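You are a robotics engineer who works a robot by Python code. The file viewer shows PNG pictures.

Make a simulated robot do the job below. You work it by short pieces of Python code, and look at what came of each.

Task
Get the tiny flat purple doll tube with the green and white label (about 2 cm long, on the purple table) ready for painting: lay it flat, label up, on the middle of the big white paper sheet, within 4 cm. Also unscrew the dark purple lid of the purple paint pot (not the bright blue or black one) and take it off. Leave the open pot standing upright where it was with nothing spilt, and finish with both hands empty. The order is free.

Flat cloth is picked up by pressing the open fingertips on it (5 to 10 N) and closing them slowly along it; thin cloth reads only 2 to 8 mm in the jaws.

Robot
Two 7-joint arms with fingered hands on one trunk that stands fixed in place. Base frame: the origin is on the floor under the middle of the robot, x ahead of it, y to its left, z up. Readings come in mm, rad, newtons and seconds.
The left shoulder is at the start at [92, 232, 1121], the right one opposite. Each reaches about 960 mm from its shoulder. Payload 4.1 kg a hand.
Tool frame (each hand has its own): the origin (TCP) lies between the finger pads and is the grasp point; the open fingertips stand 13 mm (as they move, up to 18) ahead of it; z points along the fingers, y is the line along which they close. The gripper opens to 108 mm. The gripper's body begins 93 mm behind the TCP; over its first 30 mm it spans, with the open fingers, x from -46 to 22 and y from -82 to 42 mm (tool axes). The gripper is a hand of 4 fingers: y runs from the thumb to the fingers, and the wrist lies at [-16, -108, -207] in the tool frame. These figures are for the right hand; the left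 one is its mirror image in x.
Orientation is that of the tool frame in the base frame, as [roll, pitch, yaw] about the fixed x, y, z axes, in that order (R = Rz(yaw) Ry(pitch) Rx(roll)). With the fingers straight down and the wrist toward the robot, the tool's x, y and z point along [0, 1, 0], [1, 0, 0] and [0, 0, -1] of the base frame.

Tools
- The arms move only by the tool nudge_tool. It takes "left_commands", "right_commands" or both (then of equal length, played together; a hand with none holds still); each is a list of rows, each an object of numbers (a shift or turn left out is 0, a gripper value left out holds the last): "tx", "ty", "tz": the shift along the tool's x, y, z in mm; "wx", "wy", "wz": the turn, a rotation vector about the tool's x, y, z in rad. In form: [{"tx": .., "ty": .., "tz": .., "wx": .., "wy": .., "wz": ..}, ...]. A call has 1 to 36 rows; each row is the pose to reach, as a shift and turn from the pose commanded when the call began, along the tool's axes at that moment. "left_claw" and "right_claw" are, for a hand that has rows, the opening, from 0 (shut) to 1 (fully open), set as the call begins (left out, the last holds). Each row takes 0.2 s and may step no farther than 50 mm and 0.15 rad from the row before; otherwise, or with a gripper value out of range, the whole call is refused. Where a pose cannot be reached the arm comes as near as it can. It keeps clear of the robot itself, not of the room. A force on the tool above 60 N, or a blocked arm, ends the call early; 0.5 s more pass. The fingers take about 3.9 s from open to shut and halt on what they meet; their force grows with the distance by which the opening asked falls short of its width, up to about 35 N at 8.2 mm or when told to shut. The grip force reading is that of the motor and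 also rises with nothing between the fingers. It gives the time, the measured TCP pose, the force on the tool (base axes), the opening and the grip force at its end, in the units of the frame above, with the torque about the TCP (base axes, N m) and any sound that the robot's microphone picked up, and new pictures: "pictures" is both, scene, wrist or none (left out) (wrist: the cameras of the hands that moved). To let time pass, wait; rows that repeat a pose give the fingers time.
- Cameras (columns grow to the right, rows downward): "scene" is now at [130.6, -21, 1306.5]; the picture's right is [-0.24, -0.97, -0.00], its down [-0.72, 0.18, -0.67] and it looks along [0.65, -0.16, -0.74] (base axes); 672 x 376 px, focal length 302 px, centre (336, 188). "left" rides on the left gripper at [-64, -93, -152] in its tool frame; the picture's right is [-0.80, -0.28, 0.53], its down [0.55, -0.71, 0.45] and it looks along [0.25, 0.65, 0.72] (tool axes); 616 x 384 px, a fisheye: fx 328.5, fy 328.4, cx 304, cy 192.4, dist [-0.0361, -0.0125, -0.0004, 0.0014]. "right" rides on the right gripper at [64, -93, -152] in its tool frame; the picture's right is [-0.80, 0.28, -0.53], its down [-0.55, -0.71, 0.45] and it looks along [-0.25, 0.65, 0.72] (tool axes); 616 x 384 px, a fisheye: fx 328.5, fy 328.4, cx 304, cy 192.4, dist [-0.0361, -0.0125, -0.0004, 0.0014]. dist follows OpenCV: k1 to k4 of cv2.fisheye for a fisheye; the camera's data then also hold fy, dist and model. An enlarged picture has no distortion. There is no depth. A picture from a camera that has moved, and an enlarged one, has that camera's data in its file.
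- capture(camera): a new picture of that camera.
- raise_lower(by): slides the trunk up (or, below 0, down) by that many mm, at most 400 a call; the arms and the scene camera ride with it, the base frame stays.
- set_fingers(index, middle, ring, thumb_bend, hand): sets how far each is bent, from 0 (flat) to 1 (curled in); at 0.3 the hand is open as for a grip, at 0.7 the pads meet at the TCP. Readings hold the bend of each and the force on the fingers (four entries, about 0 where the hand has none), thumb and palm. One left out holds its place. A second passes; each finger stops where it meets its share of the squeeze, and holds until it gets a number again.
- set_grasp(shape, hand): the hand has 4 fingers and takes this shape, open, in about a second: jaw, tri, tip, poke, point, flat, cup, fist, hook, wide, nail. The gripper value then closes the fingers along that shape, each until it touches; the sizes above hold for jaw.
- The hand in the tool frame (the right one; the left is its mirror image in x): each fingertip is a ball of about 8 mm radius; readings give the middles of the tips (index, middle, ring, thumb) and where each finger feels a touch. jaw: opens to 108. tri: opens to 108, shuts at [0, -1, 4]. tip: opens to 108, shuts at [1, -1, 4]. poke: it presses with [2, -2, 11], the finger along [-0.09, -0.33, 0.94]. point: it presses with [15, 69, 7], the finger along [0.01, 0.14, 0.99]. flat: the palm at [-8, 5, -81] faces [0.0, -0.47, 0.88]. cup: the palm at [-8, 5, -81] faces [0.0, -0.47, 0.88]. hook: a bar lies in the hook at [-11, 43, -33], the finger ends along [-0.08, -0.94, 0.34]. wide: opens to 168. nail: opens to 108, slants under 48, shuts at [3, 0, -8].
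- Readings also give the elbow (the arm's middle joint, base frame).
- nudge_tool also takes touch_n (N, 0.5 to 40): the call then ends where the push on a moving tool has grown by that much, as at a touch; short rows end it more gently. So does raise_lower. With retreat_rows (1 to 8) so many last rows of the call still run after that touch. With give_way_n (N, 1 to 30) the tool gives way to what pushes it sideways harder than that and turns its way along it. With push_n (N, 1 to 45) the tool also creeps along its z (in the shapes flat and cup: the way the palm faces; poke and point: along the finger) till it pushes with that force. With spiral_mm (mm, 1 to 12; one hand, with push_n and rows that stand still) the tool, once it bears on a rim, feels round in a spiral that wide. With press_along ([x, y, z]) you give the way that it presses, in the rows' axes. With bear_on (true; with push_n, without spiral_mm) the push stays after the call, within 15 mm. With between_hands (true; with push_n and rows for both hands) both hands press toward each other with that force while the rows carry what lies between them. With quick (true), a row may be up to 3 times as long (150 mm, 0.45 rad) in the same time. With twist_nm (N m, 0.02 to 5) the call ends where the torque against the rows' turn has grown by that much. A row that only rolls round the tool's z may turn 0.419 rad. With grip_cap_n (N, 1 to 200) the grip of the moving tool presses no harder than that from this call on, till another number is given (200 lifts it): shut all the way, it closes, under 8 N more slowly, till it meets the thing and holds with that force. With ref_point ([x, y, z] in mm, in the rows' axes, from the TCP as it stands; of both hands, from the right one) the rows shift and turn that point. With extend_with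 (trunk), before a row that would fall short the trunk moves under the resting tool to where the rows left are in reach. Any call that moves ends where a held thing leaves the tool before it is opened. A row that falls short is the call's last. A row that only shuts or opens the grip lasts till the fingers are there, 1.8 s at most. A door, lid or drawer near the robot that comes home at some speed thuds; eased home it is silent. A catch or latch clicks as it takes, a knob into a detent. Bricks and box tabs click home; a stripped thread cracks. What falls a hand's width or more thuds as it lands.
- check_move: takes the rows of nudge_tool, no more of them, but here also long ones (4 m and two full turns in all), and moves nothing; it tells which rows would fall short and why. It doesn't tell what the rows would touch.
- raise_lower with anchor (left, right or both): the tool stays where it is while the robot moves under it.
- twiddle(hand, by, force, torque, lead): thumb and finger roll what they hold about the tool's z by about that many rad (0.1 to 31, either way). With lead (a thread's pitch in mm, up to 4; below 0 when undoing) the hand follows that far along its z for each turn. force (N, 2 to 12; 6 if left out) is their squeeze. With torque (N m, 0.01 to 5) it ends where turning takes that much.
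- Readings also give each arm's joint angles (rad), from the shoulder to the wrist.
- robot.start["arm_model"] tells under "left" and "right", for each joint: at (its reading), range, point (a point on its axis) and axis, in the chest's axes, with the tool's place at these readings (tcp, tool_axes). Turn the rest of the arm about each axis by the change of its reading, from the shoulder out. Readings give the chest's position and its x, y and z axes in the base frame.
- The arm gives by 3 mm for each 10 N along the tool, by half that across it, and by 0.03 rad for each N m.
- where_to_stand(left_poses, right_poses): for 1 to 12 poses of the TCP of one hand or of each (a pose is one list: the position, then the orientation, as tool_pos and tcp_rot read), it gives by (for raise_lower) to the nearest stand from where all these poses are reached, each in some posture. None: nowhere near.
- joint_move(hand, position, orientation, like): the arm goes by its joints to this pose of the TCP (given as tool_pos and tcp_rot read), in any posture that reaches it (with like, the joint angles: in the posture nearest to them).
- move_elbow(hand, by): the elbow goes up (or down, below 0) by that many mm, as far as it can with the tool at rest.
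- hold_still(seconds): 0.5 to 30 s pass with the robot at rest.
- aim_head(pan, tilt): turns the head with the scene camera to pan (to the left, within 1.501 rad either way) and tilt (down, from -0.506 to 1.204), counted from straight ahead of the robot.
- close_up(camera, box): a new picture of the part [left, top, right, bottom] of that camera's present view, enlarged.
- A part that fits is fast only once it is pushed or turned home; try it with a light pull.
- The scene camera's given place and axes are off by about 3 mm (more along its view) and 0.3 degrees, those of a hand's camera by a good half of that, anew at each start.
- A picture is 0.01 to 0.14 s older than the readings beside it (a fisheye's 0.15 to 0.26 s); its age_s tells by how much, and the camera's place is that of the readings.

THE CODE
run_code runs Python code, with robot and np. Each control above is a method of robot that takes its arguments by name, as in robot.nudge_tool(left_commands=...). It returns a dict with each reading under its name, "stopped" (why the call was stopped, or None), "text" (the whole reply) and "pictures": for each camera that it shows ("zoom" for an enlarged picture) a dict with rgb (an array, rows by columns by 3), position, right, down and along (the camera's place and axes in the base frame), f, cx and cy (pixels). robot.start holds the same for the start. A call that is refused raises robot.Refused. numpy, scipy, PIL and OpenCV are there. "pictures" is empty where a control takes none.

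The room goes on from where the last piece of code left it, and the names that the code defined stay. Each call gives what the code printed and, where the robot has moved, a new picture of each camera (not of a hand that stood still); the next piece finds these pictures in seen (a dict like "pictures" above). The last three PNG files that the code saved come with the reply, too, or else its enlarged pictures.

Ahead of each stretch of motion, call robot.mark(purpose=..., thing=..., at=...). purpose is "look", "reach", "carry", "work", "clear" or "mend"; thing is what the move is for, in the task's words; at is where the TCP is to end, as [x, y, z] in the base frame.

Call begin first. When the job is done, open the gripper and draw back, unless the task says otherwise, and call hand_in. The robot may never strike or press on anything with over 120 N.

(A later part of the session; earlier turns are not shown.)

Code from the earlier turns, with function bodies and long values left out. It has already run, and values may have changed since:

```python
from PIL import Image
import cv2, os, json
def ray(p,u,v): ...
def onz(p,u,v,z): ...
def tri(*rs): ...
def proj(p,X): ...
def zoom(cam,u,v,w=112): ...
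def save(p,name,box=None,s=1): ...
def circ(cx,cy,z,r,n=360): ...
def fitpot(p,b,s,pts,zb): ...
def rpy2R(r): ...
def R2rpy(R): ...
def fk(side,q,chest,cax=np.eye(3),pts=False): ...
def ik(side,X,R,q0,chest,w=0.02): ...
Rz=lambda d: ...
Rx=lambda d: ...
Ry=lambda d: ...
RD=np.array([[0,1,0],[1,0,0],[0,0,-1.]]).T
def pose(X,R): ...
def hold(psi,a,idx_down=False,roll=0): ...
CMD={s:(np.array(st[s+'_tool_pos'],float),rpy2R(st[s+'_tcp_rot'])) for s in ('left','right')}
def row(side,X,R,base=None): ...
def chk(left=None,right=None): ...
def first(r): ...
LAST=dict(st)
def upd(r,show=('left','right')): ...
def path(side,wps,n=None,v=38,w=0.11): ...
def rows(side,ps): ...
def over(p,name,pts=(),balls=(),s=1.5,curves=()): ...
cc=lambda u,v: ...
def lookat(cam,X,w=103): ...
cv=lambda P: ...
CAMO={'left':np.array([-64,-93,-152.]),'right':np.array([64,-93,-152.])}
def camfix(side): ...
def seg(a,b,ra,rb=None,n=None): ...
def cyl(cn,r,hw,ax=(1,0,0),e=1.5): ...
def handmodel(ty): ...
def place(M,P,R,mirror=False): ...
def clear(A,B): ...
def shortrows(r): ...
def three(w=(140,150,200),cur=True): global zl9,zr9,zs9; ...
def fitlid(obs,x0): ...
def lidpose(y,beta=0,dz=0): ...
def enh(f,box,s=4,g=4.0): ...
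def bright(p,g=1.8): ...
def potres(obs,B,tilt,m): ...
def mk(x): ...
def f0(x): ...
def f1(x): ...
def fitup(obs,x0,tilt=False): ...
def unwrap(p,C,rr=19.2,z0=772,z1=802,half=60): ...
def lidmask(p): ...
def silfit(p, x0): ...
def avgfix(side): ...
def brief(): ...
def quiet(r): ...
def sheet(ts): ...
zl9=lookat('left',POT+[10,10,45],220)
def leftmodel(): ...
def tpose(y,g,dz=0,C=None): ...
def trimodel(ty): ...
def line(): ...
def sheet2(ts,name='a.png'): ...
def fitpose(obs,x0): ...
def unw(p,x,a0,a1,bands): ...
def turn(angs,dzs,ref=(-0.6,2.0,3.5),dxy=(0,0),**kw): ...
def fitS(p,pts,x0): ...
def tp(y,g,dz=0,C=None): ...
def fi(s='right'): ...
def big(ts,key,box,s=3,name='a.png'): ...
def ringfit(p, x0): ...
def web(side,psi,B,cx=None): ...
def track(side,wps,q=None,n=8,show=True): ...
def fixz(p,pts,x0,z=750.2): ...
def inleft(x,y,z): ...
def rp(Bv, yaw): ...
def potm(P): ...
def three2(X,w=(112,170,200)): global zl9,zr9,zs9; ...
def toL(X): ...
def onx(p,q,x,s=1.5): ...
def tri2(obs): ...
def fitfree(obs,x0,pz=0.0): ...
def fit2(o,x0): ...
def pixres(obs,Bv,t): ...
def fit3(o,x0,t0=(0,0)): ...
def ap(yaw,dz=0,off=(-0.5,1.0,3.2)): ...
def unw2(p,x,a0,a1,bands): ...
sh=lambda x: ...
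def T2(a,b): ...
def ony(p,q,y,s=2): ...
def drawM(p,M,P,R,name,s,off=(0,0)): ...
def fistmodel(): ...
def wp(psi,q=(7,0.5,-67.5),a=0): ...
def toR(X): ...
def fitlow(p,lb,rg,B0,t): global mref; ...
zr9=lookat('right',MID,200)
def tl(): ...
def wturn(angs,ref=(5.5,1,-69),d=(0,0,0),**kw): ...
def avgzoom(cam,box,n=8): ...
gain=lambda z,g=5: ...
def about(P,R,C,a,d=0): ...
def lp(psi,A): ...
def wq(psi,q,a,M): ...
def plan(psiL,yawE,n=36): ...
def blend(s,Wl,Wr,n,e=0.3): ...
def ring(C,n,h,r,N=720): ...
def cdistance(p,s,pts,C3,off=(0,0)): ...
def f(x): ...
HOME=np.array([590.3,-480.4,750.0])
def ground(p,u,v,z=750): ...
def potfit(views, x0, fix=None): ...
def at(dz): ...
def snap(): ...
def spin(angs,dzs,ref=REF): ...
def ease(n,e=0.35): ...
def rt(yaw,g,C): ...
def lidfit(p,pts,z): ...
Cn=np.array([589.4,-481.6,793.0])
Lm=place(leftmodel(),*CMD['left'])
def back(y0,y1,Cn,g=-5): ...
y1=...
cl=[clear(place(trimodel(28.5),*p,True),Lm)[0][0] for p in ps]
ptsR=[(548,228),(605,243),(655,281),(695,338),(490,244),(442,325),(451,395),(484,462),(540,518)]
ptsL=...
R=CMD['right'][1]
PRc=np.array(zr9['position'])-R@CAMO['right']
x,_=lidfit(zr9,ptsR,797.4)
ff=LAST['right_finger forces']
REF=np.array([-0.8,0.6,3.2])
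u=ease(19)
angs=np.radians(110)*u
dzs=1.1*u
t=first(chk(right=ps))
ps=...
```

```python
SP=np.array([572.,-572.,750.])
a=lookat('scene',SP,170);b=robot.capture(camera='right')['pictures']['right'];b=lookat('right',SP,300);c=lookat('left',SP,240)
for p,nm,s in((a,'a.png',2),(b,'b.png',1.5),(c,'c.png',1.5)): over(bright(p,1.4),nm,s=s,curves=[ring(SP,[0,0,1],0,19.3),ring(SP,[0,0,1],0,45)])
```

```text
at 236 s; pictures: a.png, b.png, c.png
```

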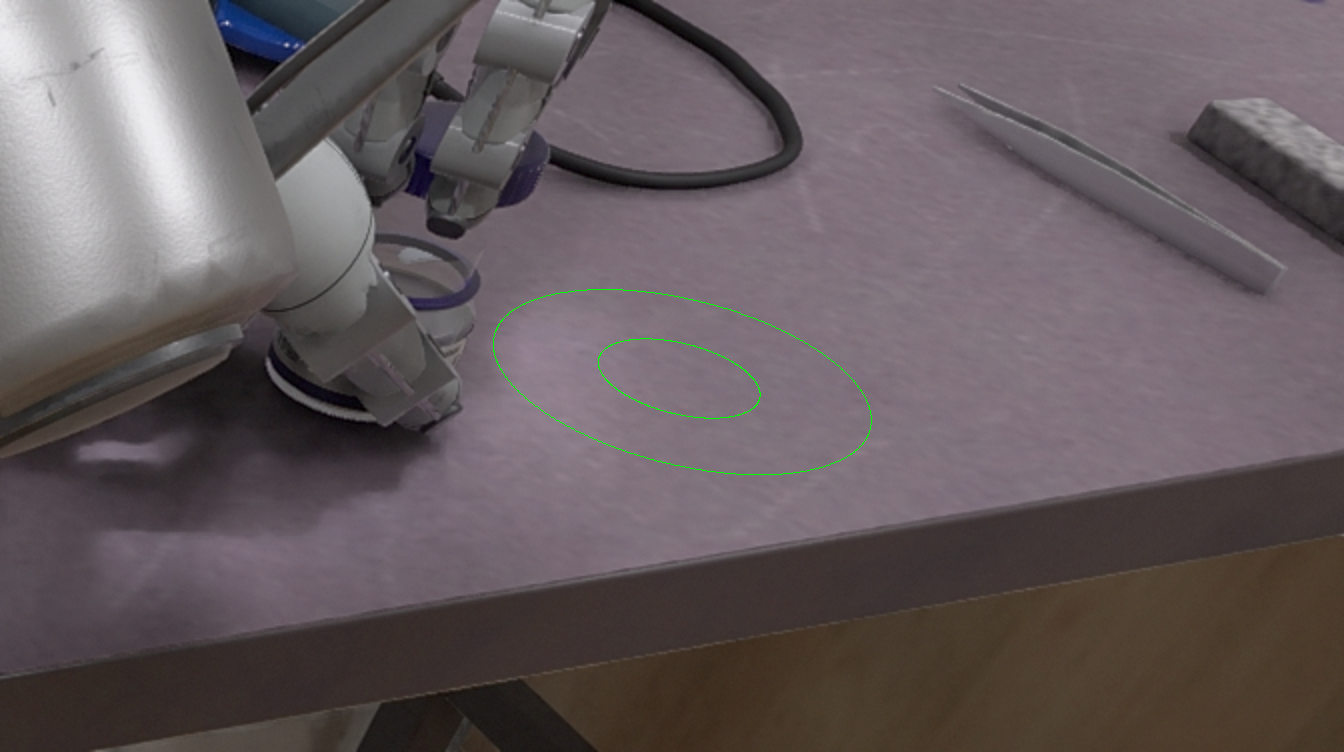

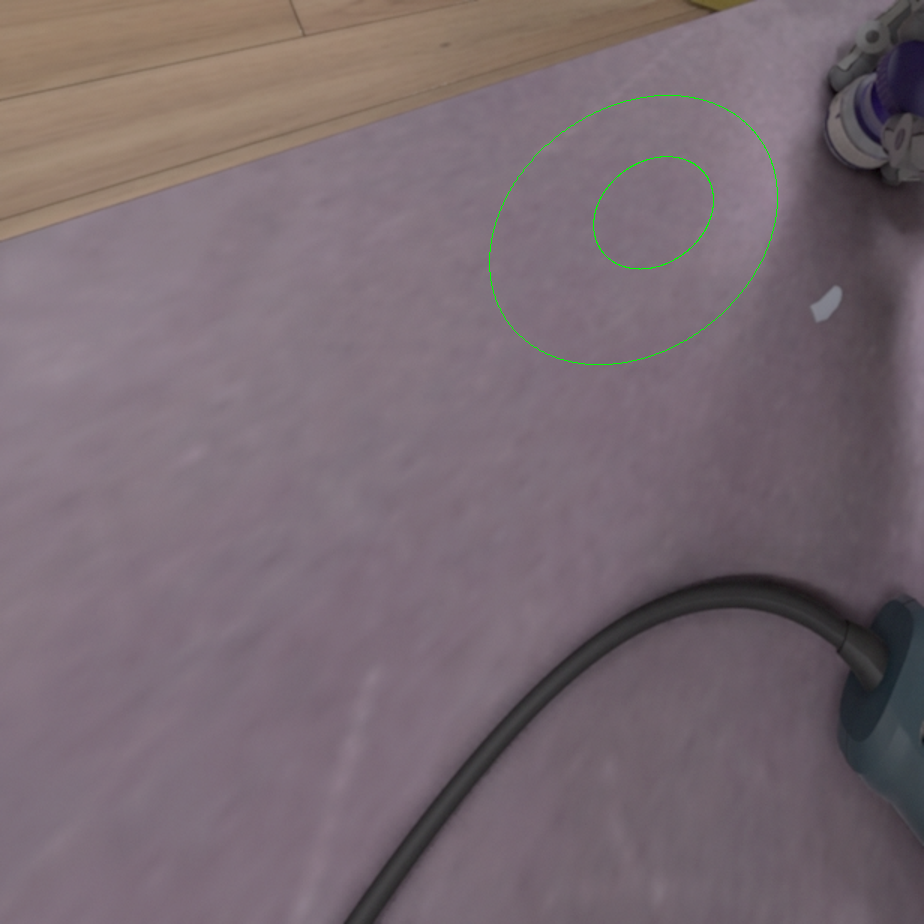

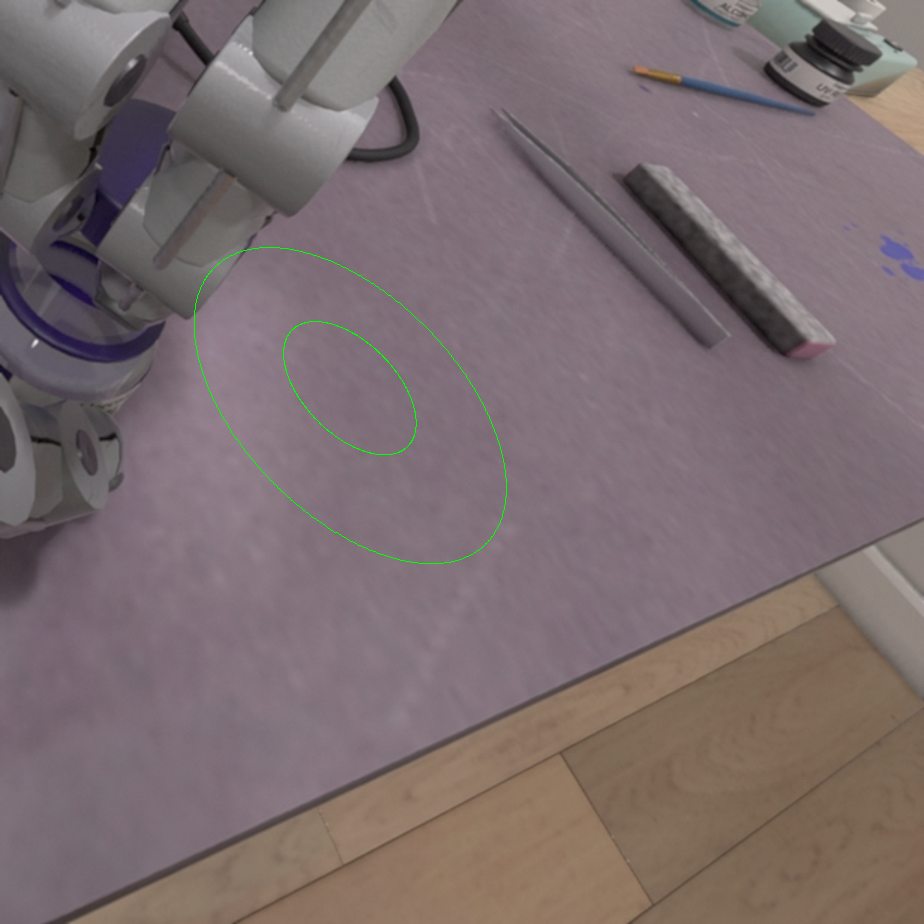

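```python
SP=np.array([582.,-584.,750.]);P,R=CMD['right']
def rz(yaw,g,X): return np.array(X,float),Rz(yaw)@RD@Rx(g)
ps=path('right',[rz(118,-5,[588,-500,822]),rz(104,-3.5,[584,-562,812]),rz(96,-2.5,[582,-584,782]),rz(95,-2.5,[582,-584,767])],12)
t=first(chk(right=ps));print(t)
pm={'pot':cyl(HOME+[-1,-1,22],22,22,(0,0,1))}
print([clear(place(trimodel(24),*p,True),{**Lm,**pm})[0][0] for p in ps],clear(place(trimodel(33),*ps[-1],True),{**Lm,**pm})[0])
if t.startswith('every'):
    robot.mark(purpose='carry',thing='lid of the purple paint pot',at=[582.,-584.,762.])
    quiet(robot.nudge_tool(right_commands=rows('right',ps)));line()
    if LAST['stopped'] is None:
        P,R=CMD['right']
        quiet(robot.nudge_tool(right_commands=rows('right',[(P-[0,0,d],R) for d in(2,3.5,4.7,5.7,6.7,7.7,8.7,9.7)]),touch_n=2));line();fi()
three2(SP+[0,20,15],(130,200,220))
```

```text
every row is in reach
[12.8, 16.5, 16.8, 15.3, 14.0, 19.5, 27.1, 34.4, 37.4, 36.4, 32.0, 28.0] (24.5, 'middle', 'pot')
238.6 yaw 94.8 T [0.0, -0.01, 0.03] [-0.02, 0.01, -0.01] F [-1.1, 0.3, 0.5] [-0.3, 0.2, 0.1] ff [4.3, 4.7, 0.0, 0.0, 8.6, 0.1] [17.4, 0.1, 0.1, 0.0, 17.4, 0.1] 
     ['left_touch: [[1.2, 18.5, 4.1], -, -, [2.3, -22.7, 3.8]]', 'right_touch: [[8.6, 17.9, 1.8], [-6.3, 17.3, 3.3], -, [-0.5, -17.2, 3.4]]'] [ 579.995 -582.464  765.945] None []
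239.7 yaw 94.8 T [-0.04, 0.0, 0.02] [-0.03, -0.01, -0.04] F [0.3, 0.2, 1.6] [-0.2, -0.3, -0.1] ff [4.3, 4.7, 0.0, 0.0, 9.9, 0.1] [17.6, 0.0, 0.1, 0.0, 17.6, 0.0] 
     ['left_touch: [[1.0, 17.6, 3.8], -, -, [2.6, -23.2, 3.3]]', 'right_touch: [[7.9, 18.8, 2.2], [-7.0, 18.1, 3.5], -, [-0.1, -17.9, 4.3]]'] [ 579.641 -582.29   763.693] stopped in row 3 (right hand): the force on the tool changed by as much as was asked; the commanded pose now lies on the row's line, as far along as the tool got []
    right bend [0.59, 0.59, 1.0, 0.59] tips [[9.7, 24.1, 3.7], [-8.9, 23.1, 3.8], [-27.3, -4.5, -70.8], [-1.3, -22.4, 3.1]] w 31.3 grip 10.1
at 240 s; pictures: scene, right, a.png, b.png, c.png
```

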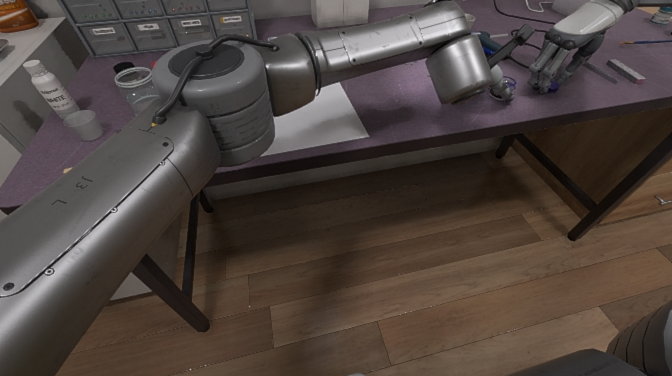

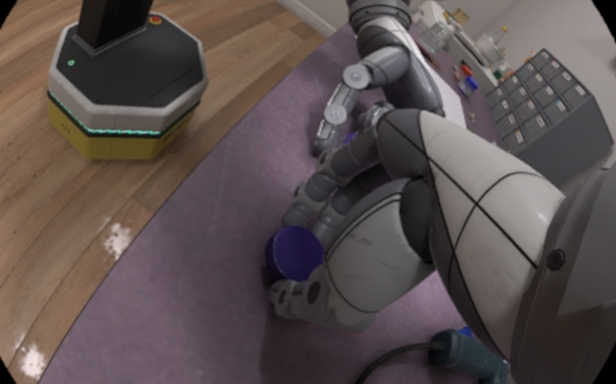

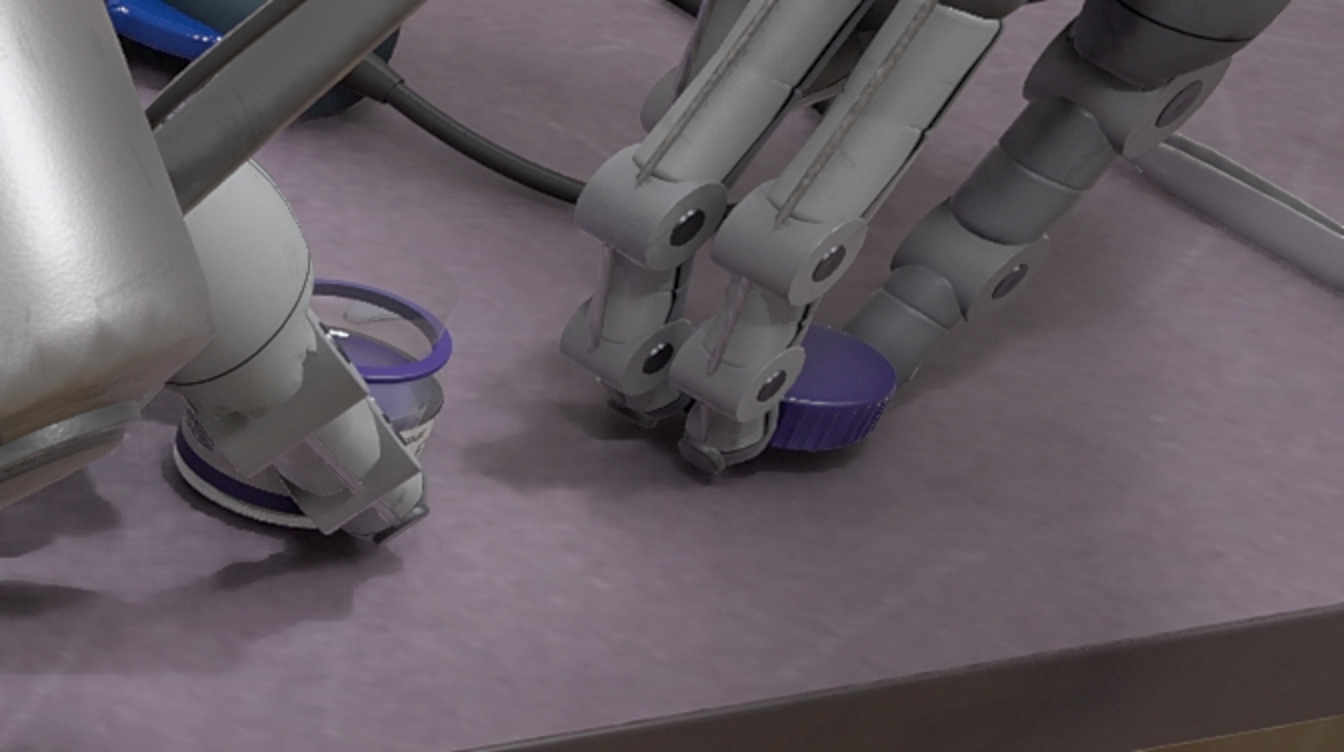

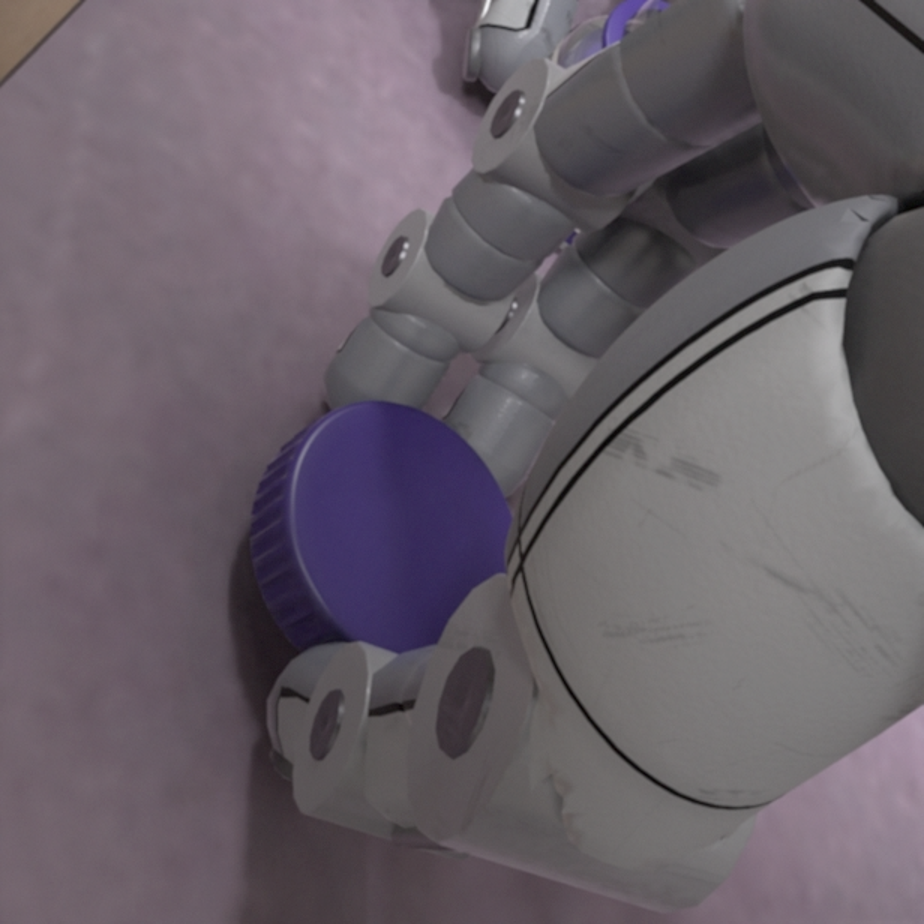

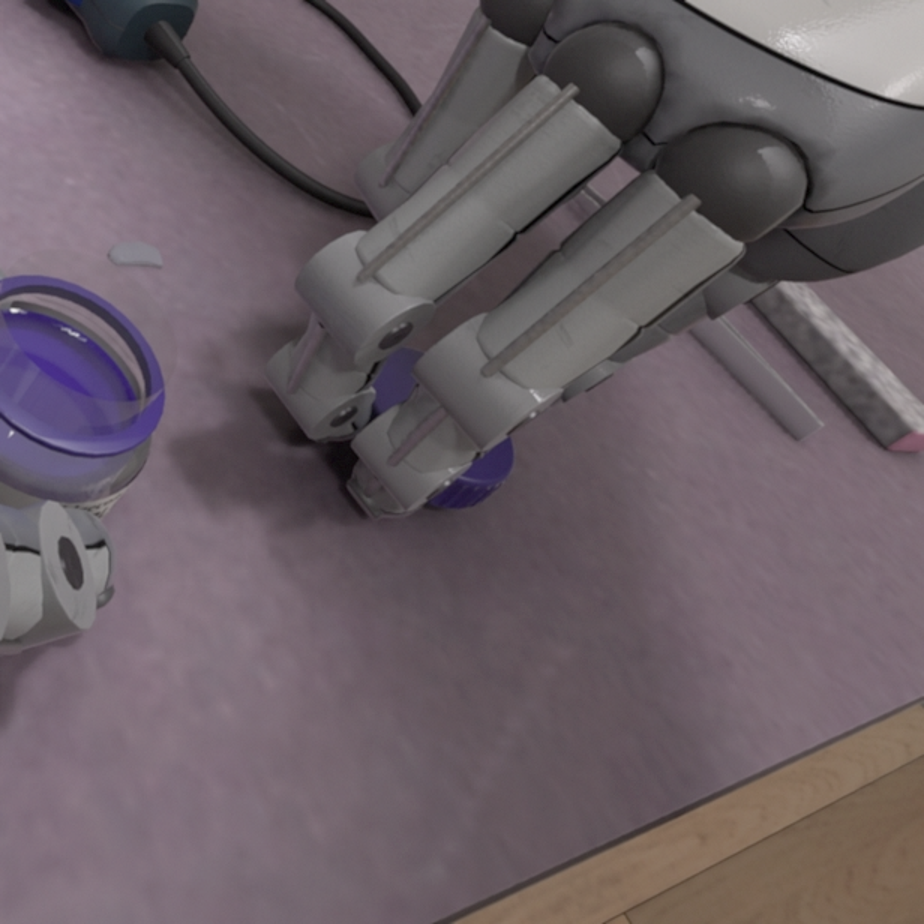

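```python
P,R=CMD['right']
ps=[(P+[0,0,0.6],R)]*4+path('right',[(P+[0,0,28],R),rz(88,-2.5,[565,-592,850]),rz(75,-2.5,[520,-590,920])],10)
pl=[CMD['left']]*len(ps)
t=first(chk(left=pl,right=ps));print(t)
if t.startswith('every'):
    robot.mark(purpose='clear',thing='lid and purple paint pot',at=[520.,-590.,920.])
    quiet(robot.nudge_tool(left_commands=rows('left',pl),right_commands=rows('right',ps),right_claw=56/108,left_claw=68/108));line();fi();fi('left')
three2(HOME+[0,-40,15],(130,200,260))
```

```text
every row is in reach
244.2 yaw 74.8 T [0.03, -0.03, 0.04] [0.03, 0.03, 0.02] F [0.2, 0.1, 0.8] [-0.3, -0.3, 0.6] ff [0.0, 0.0, 0.0, 0.1, 0.0, 0.0] [0.1, 0.0, 0.1, 0.1, 0.1, 0.0] 
     [] [ 519.35  -591.927  924.276] None []
    right bend [0.49, 0.49, 0.95, 0.49] tips [[8.8, 35.2, 4.3], [-8.5, 36.1, 2.8], [-26.6, -7.7, -59.6], [-2.7, -35.7, 3.0]] w 55.3 grip 0.0
    left bend [0.45, 0.93, 0.95, 0.44] tips [[-0.1, 40.6, 3.6], [8.8, -4.1, -50.4], [27.4, -7.2, -60.5], [4.2, -41.9, 1.4]] w 68.2 grip 0.1
at 244 s; pictures: scene, right, left, a.png, b.png, c.png
```

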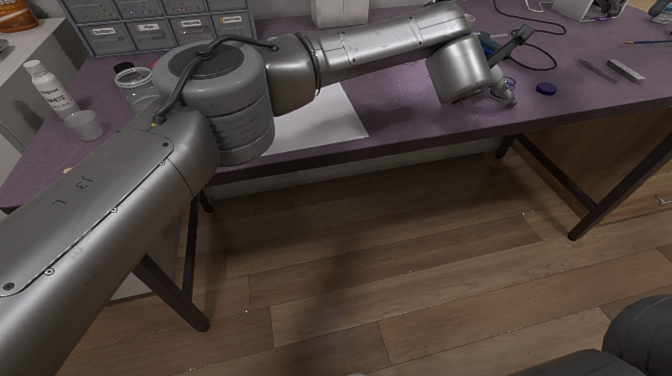

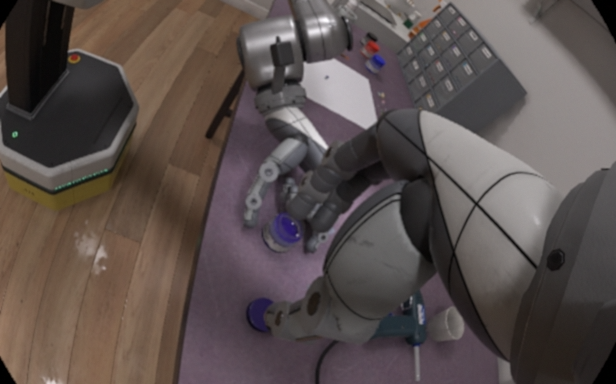

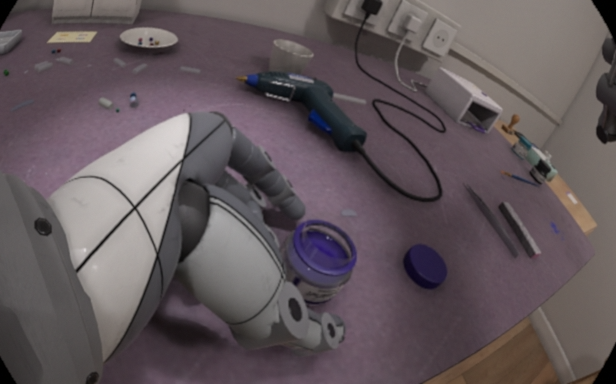

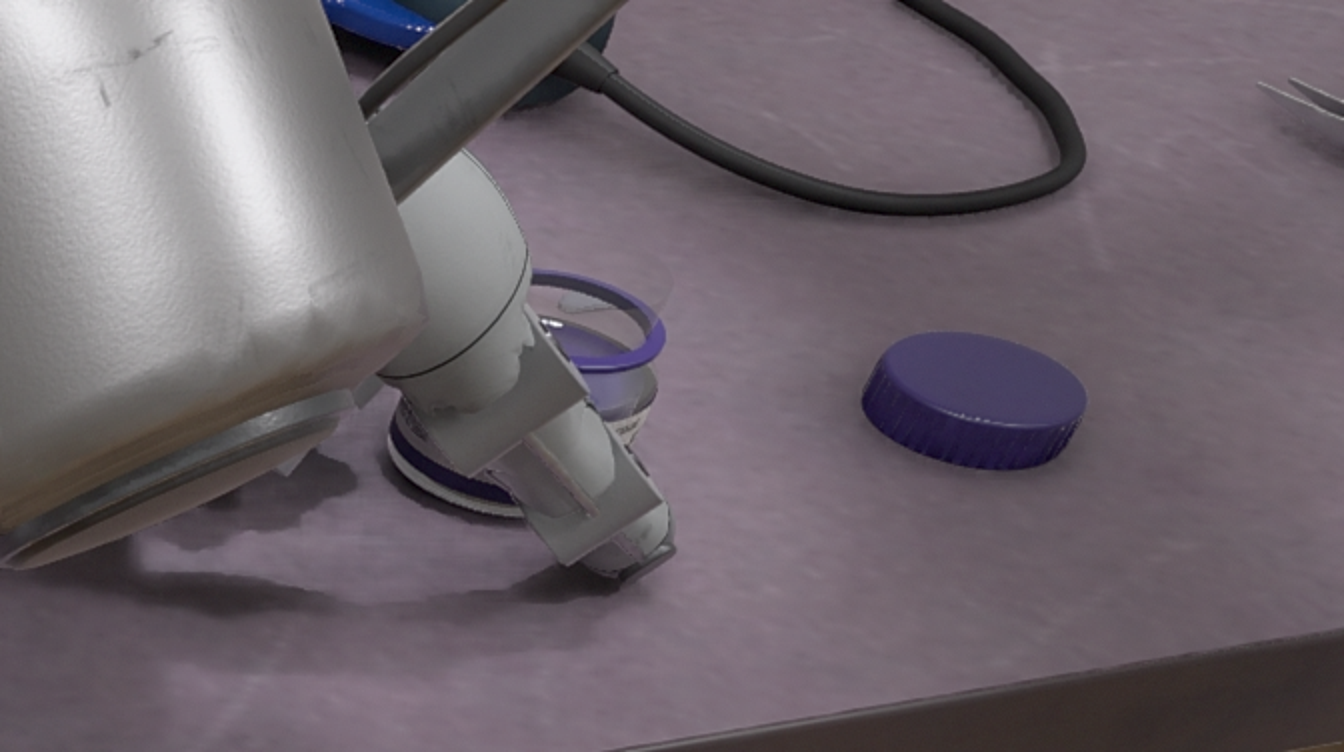

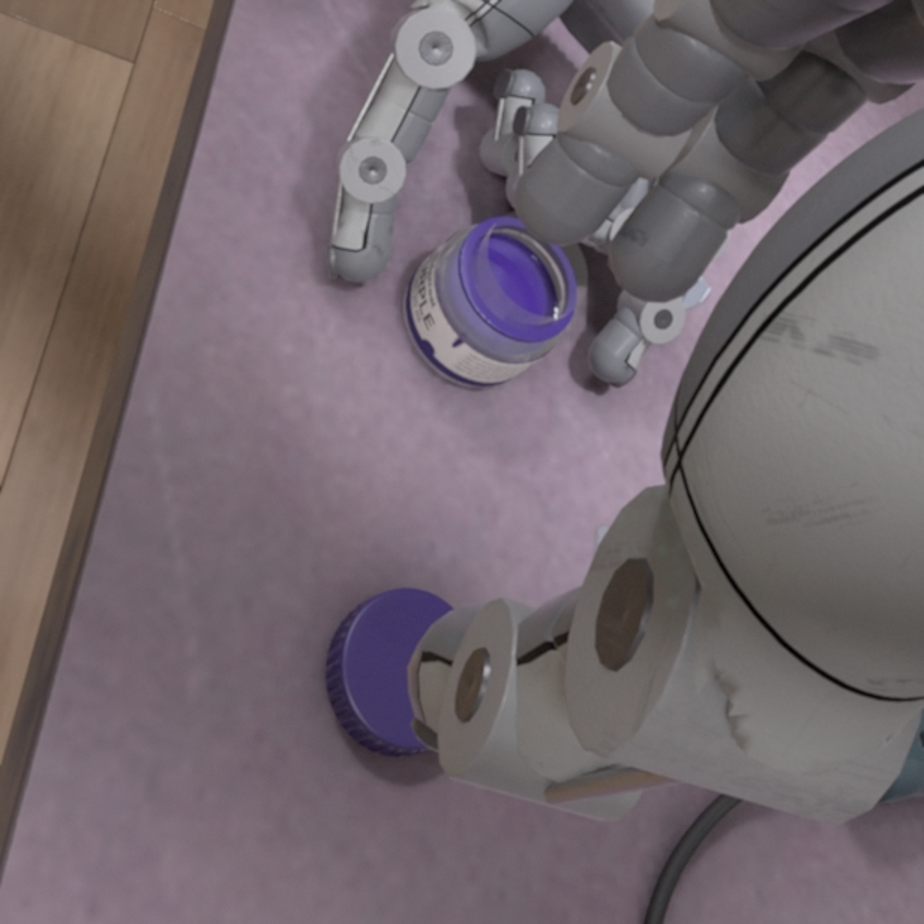

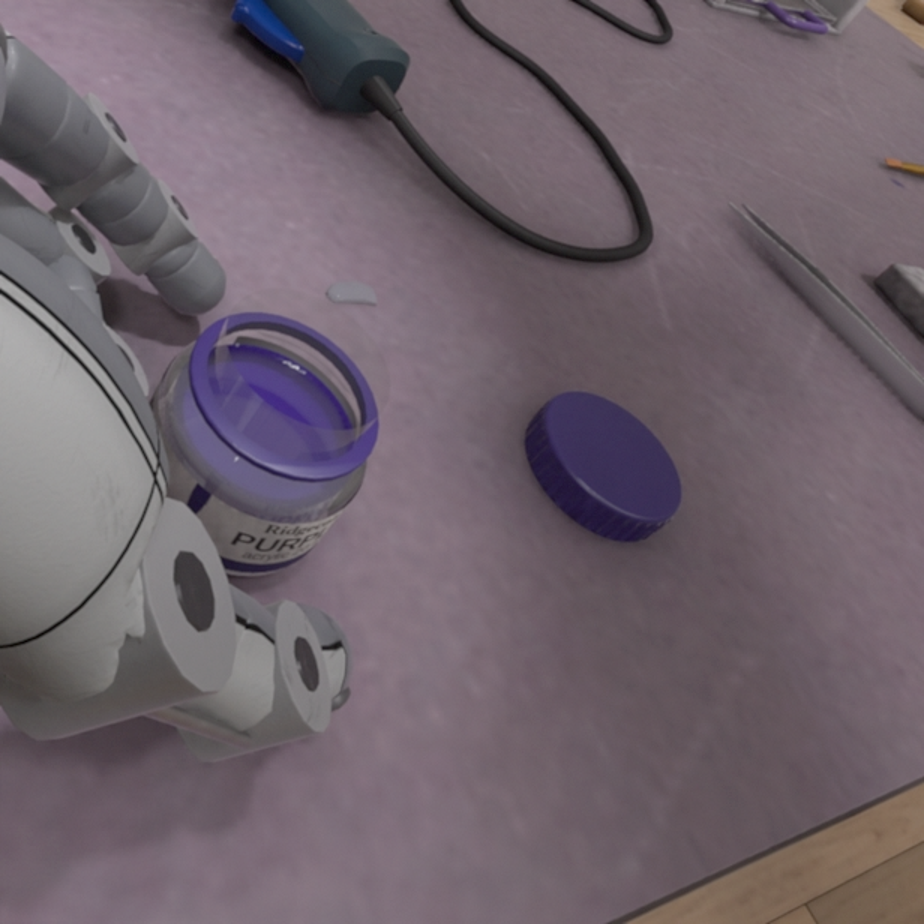

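```python
P,R=CMD['left']
wps=[(P+[1,45,22],R),(np.array([578,-345,860.]),hold(-88,34.5)),(np.array([530,-180,975.]),hold(-74,34.5))]
ps=path('left',wps,17);t=first(chk(left=ps));print(t);track('left',wps)
print([clear(place(handmodel(41),*p),pm)[0][0] for p in ps[:6]])
if t.startswith('every'):
    robot.mark(purpose='clear',thing='purple paint pot',at=[530.,-180.,975.])
    quiet(robot.nudge_tool(left_commands=rows('left',ps)));line();print(LAST['left_elbow'],LAST['left_tool_pos'])
a=lookat('scene',HOME+[0,0,22],112);b=lookat('scene',np.array([660,-67,750.]),170);c=lookat('right',HOME+[0,0,20],130)
over(bright(a,1.4),'a.png',s=2);over(bright(b,1.2),'b.png',s=2);over(bright(c,1.4),'c.png',curves=[ring(HOME,[0,0,1],0,20.5)])
```

```text
every row is in reach
left [ 1.73  0.01 -1.25  1.04 -2.24  0.68 -1.12] 0.0 0.0 elbow [441.  78. 926.] wr [ 492. -250.  892.] [ 523. -287.  867.] low 848
left [ 1.78  0.27 -1.2   1.42 -2.25  0.9  -0.95] 0.0 0.0 elbow [460. 164. 979.] wr [ 464. -169.  964.] [ 498. -204.  939.] low 876
left [ 1.91  0.65 -1.08  1.87 -2.1   1.28 -0.72] 0.0 0.0 elbow [ 430.  291. 1070.] wr [ 376.  -37. 1079.] [ 418.  -63. 1054.] low 953
[12.3, 18.3, 29.4, 41.2, 58.3, 79.9]
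248.4 yaw 74.8 T [0.04, 0.0, -0.01] [-0.05, -0.01, 0.0] F [0.4, 0.5, 1.0] [-0.2, 0.7, -0.2] ff [0.0, 0.0, 0.1, 0.0, 0.0, 0.0] [0.0, 0.0, 0.1, 0.0, 0.0, 0.0] 
     [] [ 519.6   -591.727  923.526] None []
[413.0, 294.6, 1104.0] [529.5, -178.0, 974.7]
at 248 s; pictures: scene, left, a.png, b.png, c.png
```

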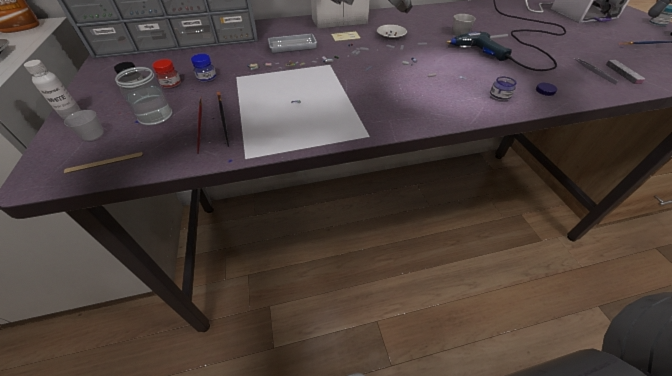

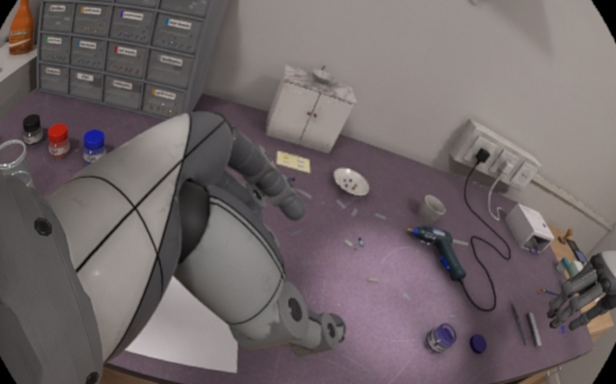

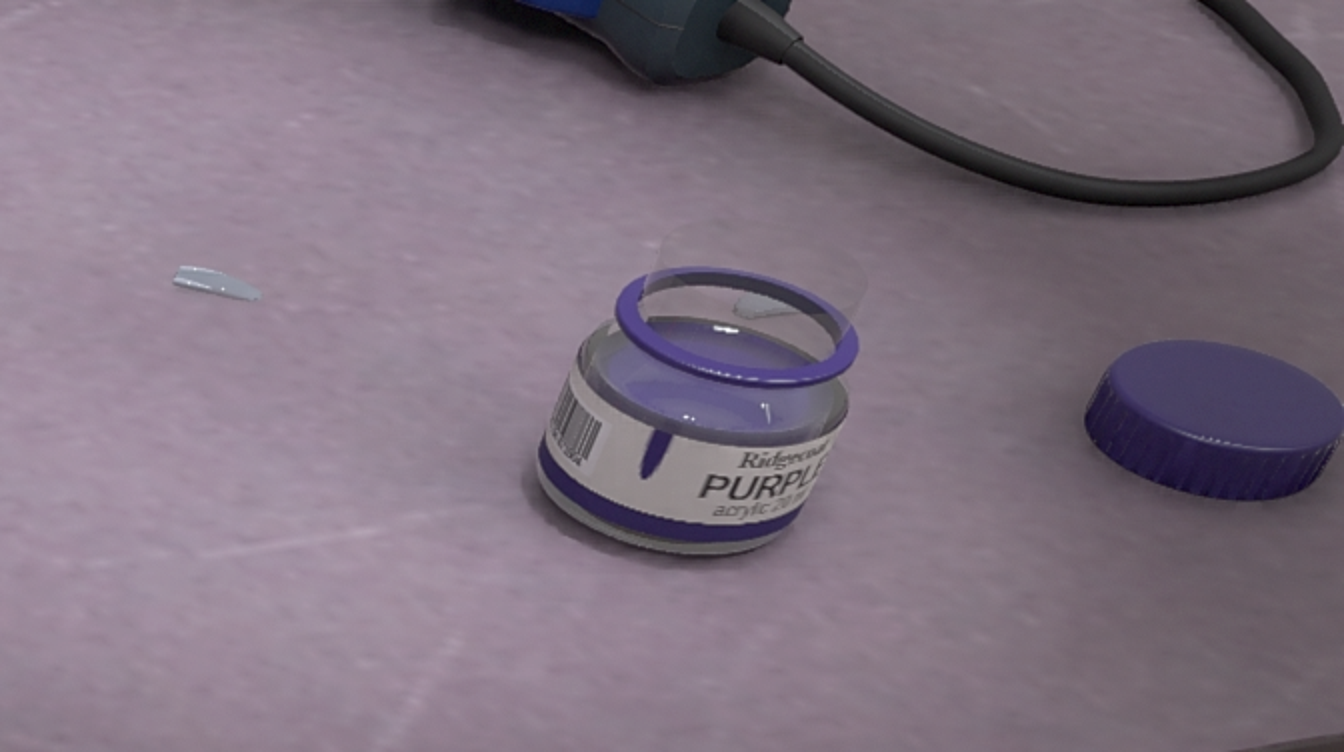

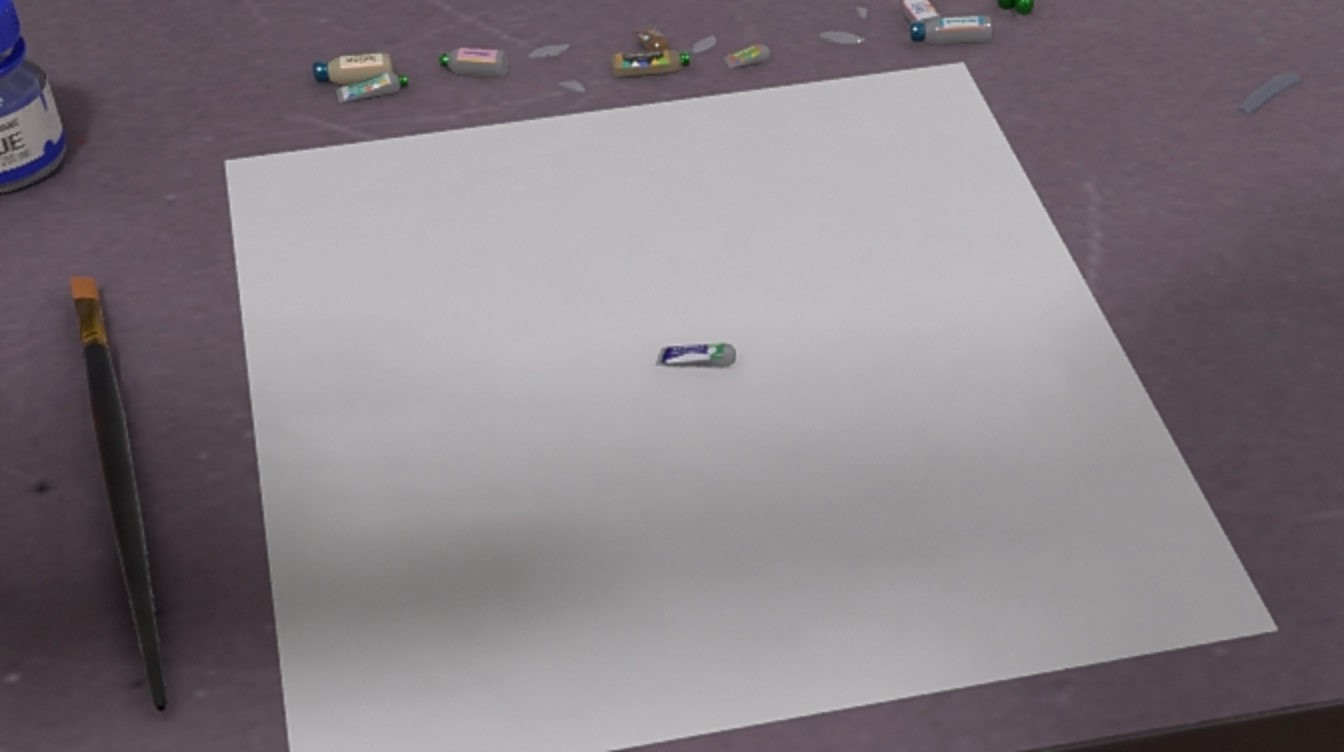

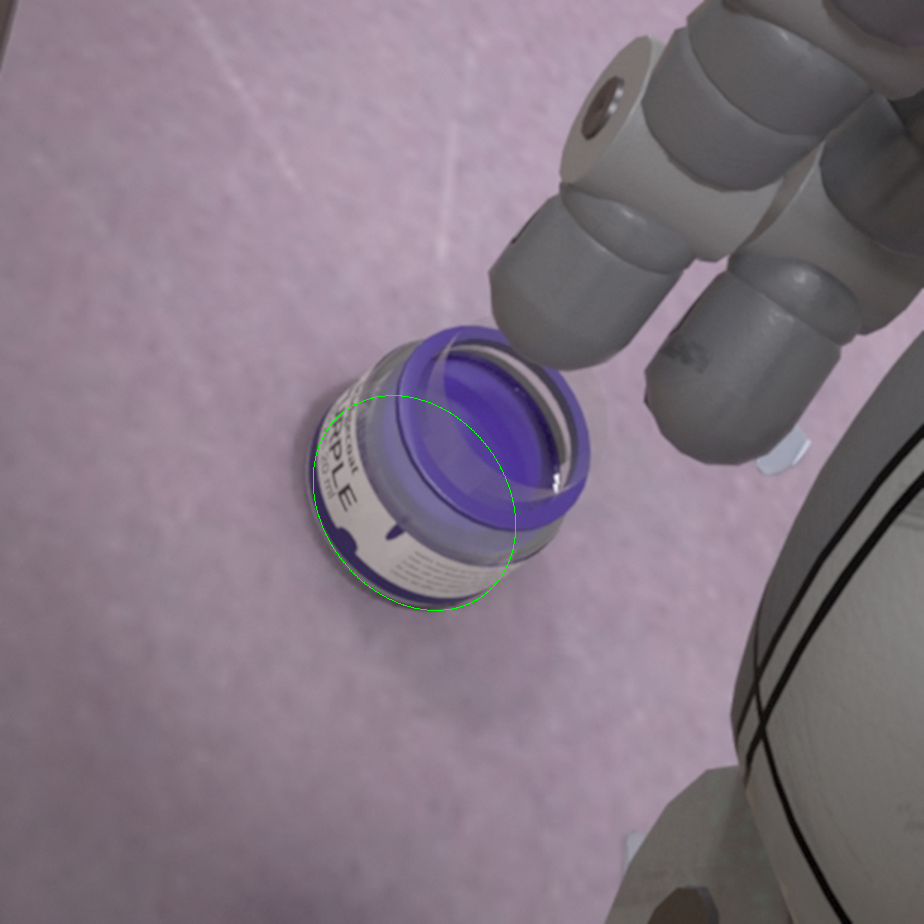

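```python
p=robot.capture(camera='scene')['pictures']['scene']
cn=np.array([ground(p,*u) for u in((236,76),(330,64.5),(368.5,135.5),(245.5,157))]);tb=ground(p,295.5,101.5)
print('paper middle',cn.mean(0),'tube',tb,'off',np.linalg.norm(cn.mean(0)-tb))
def top(p,s=0.9):
    xs=np.arange(1080,480,-1/s);ys=np.arange(520,-980,-1/s);X,Y=np.meshgrid(xs,ys,indexing='ij')
    D=np.stack([X,Y,np.full_like(X,750.)],-1)-np.array(p['position']);z=D@np.array(p['along'])
    return cv2.remap(p['rgb'],(p['cx']+p['f']*(D@np.array(p['right']))/z).astype(np.float32),(p['cy']+p['f']*(D@np.array(p['down']))/z).astype(np.float32),cv2.INTER_CUBIC)
Image.fromarray(np.clip(np.vstack([top(robot.start['pictures']['scene']),top(p)])*1.4,0,255).astype(np.uint8)).save('a.png')
over(bright(lookat('scene',tb,112),1.2),'b.png',s=2)
```

```text
paper middle [669.804 -70.881 750.   ] tube [672.654 -72.618 750.   ] off 3.3377828609753593
at 248 s; pictures: a.png, b.png
```

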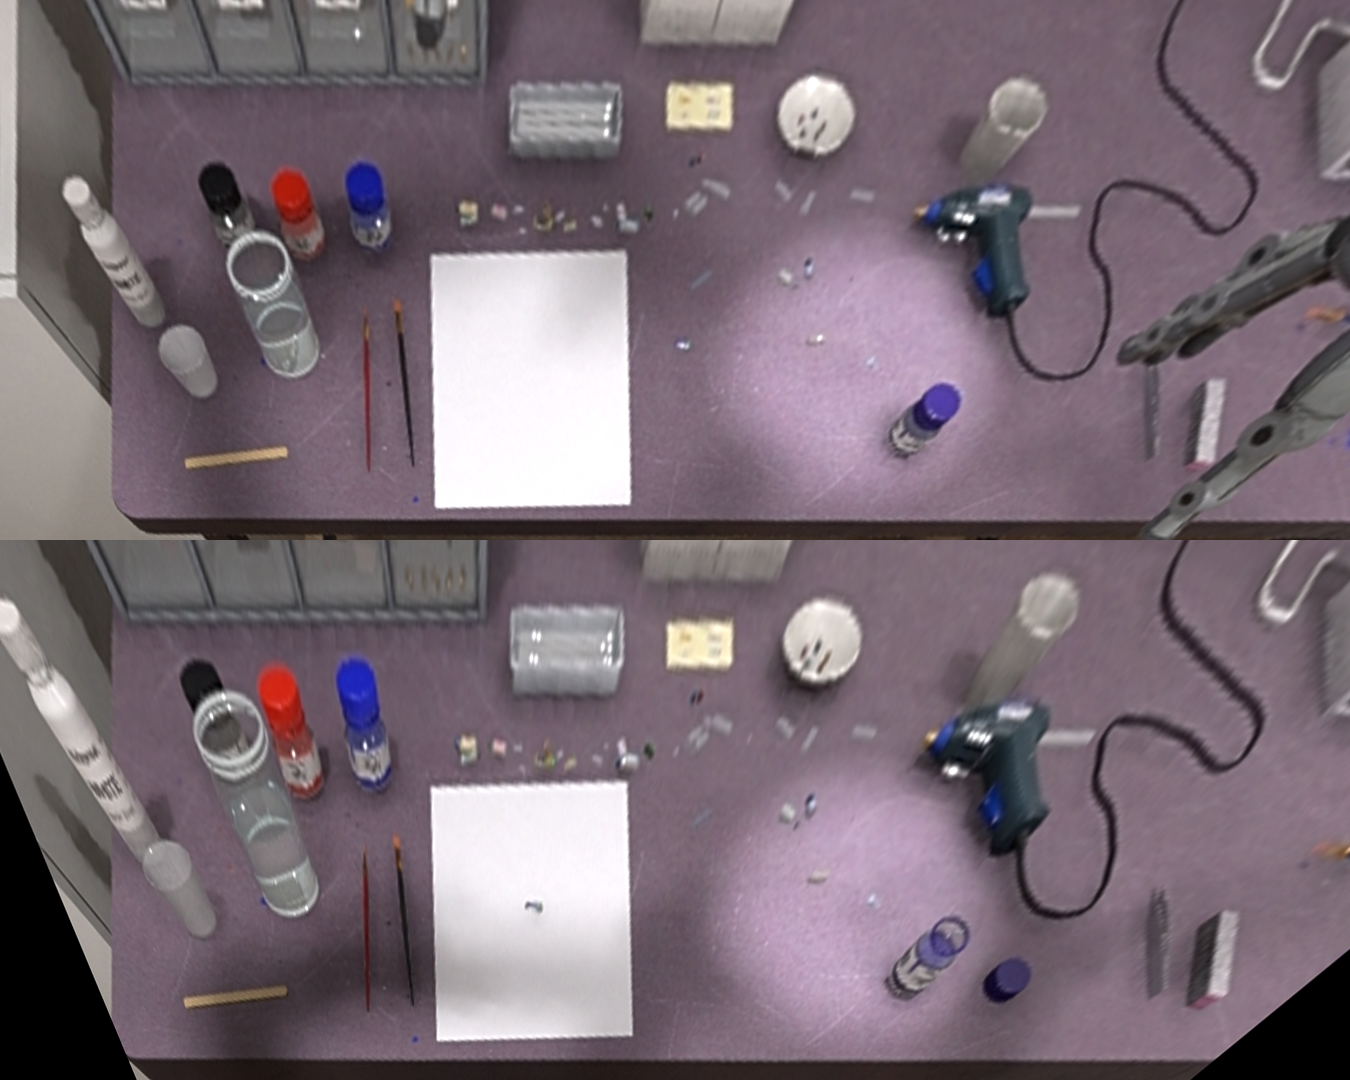

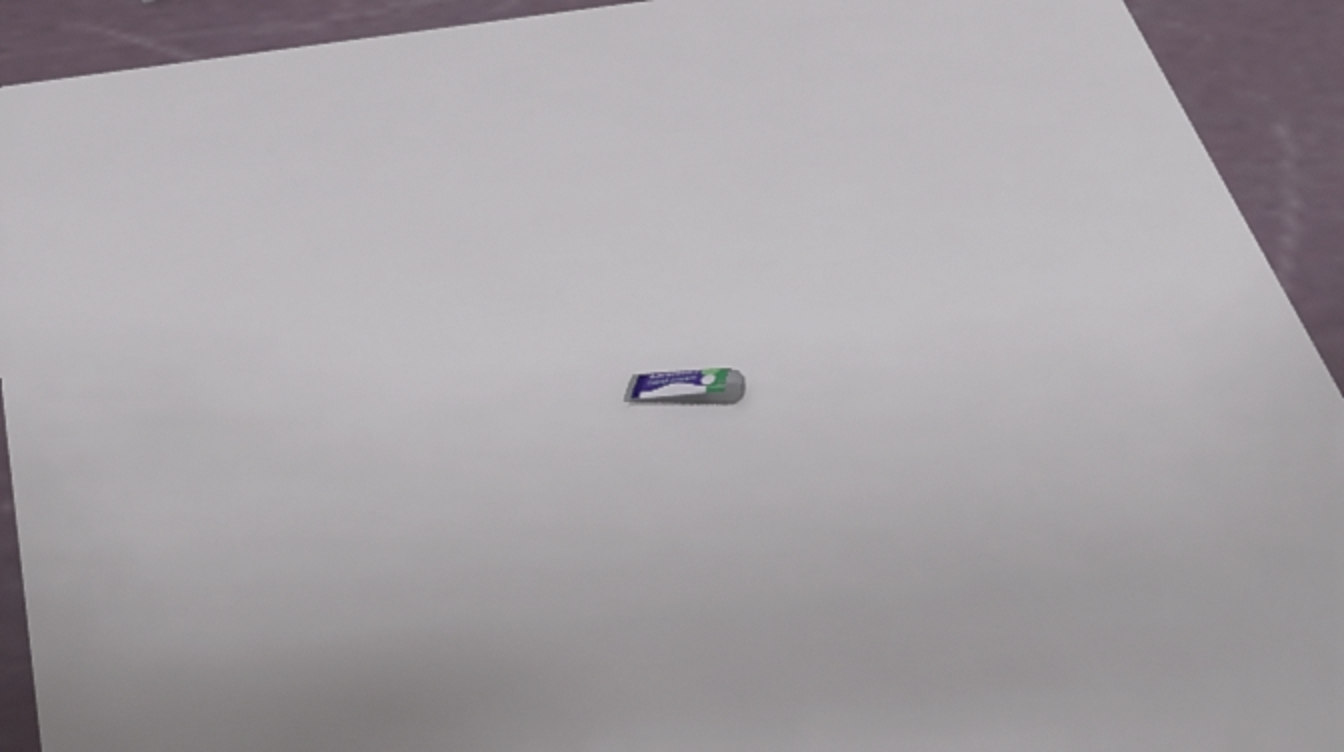

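Request:
hand_in()

```text
Handed in.
```

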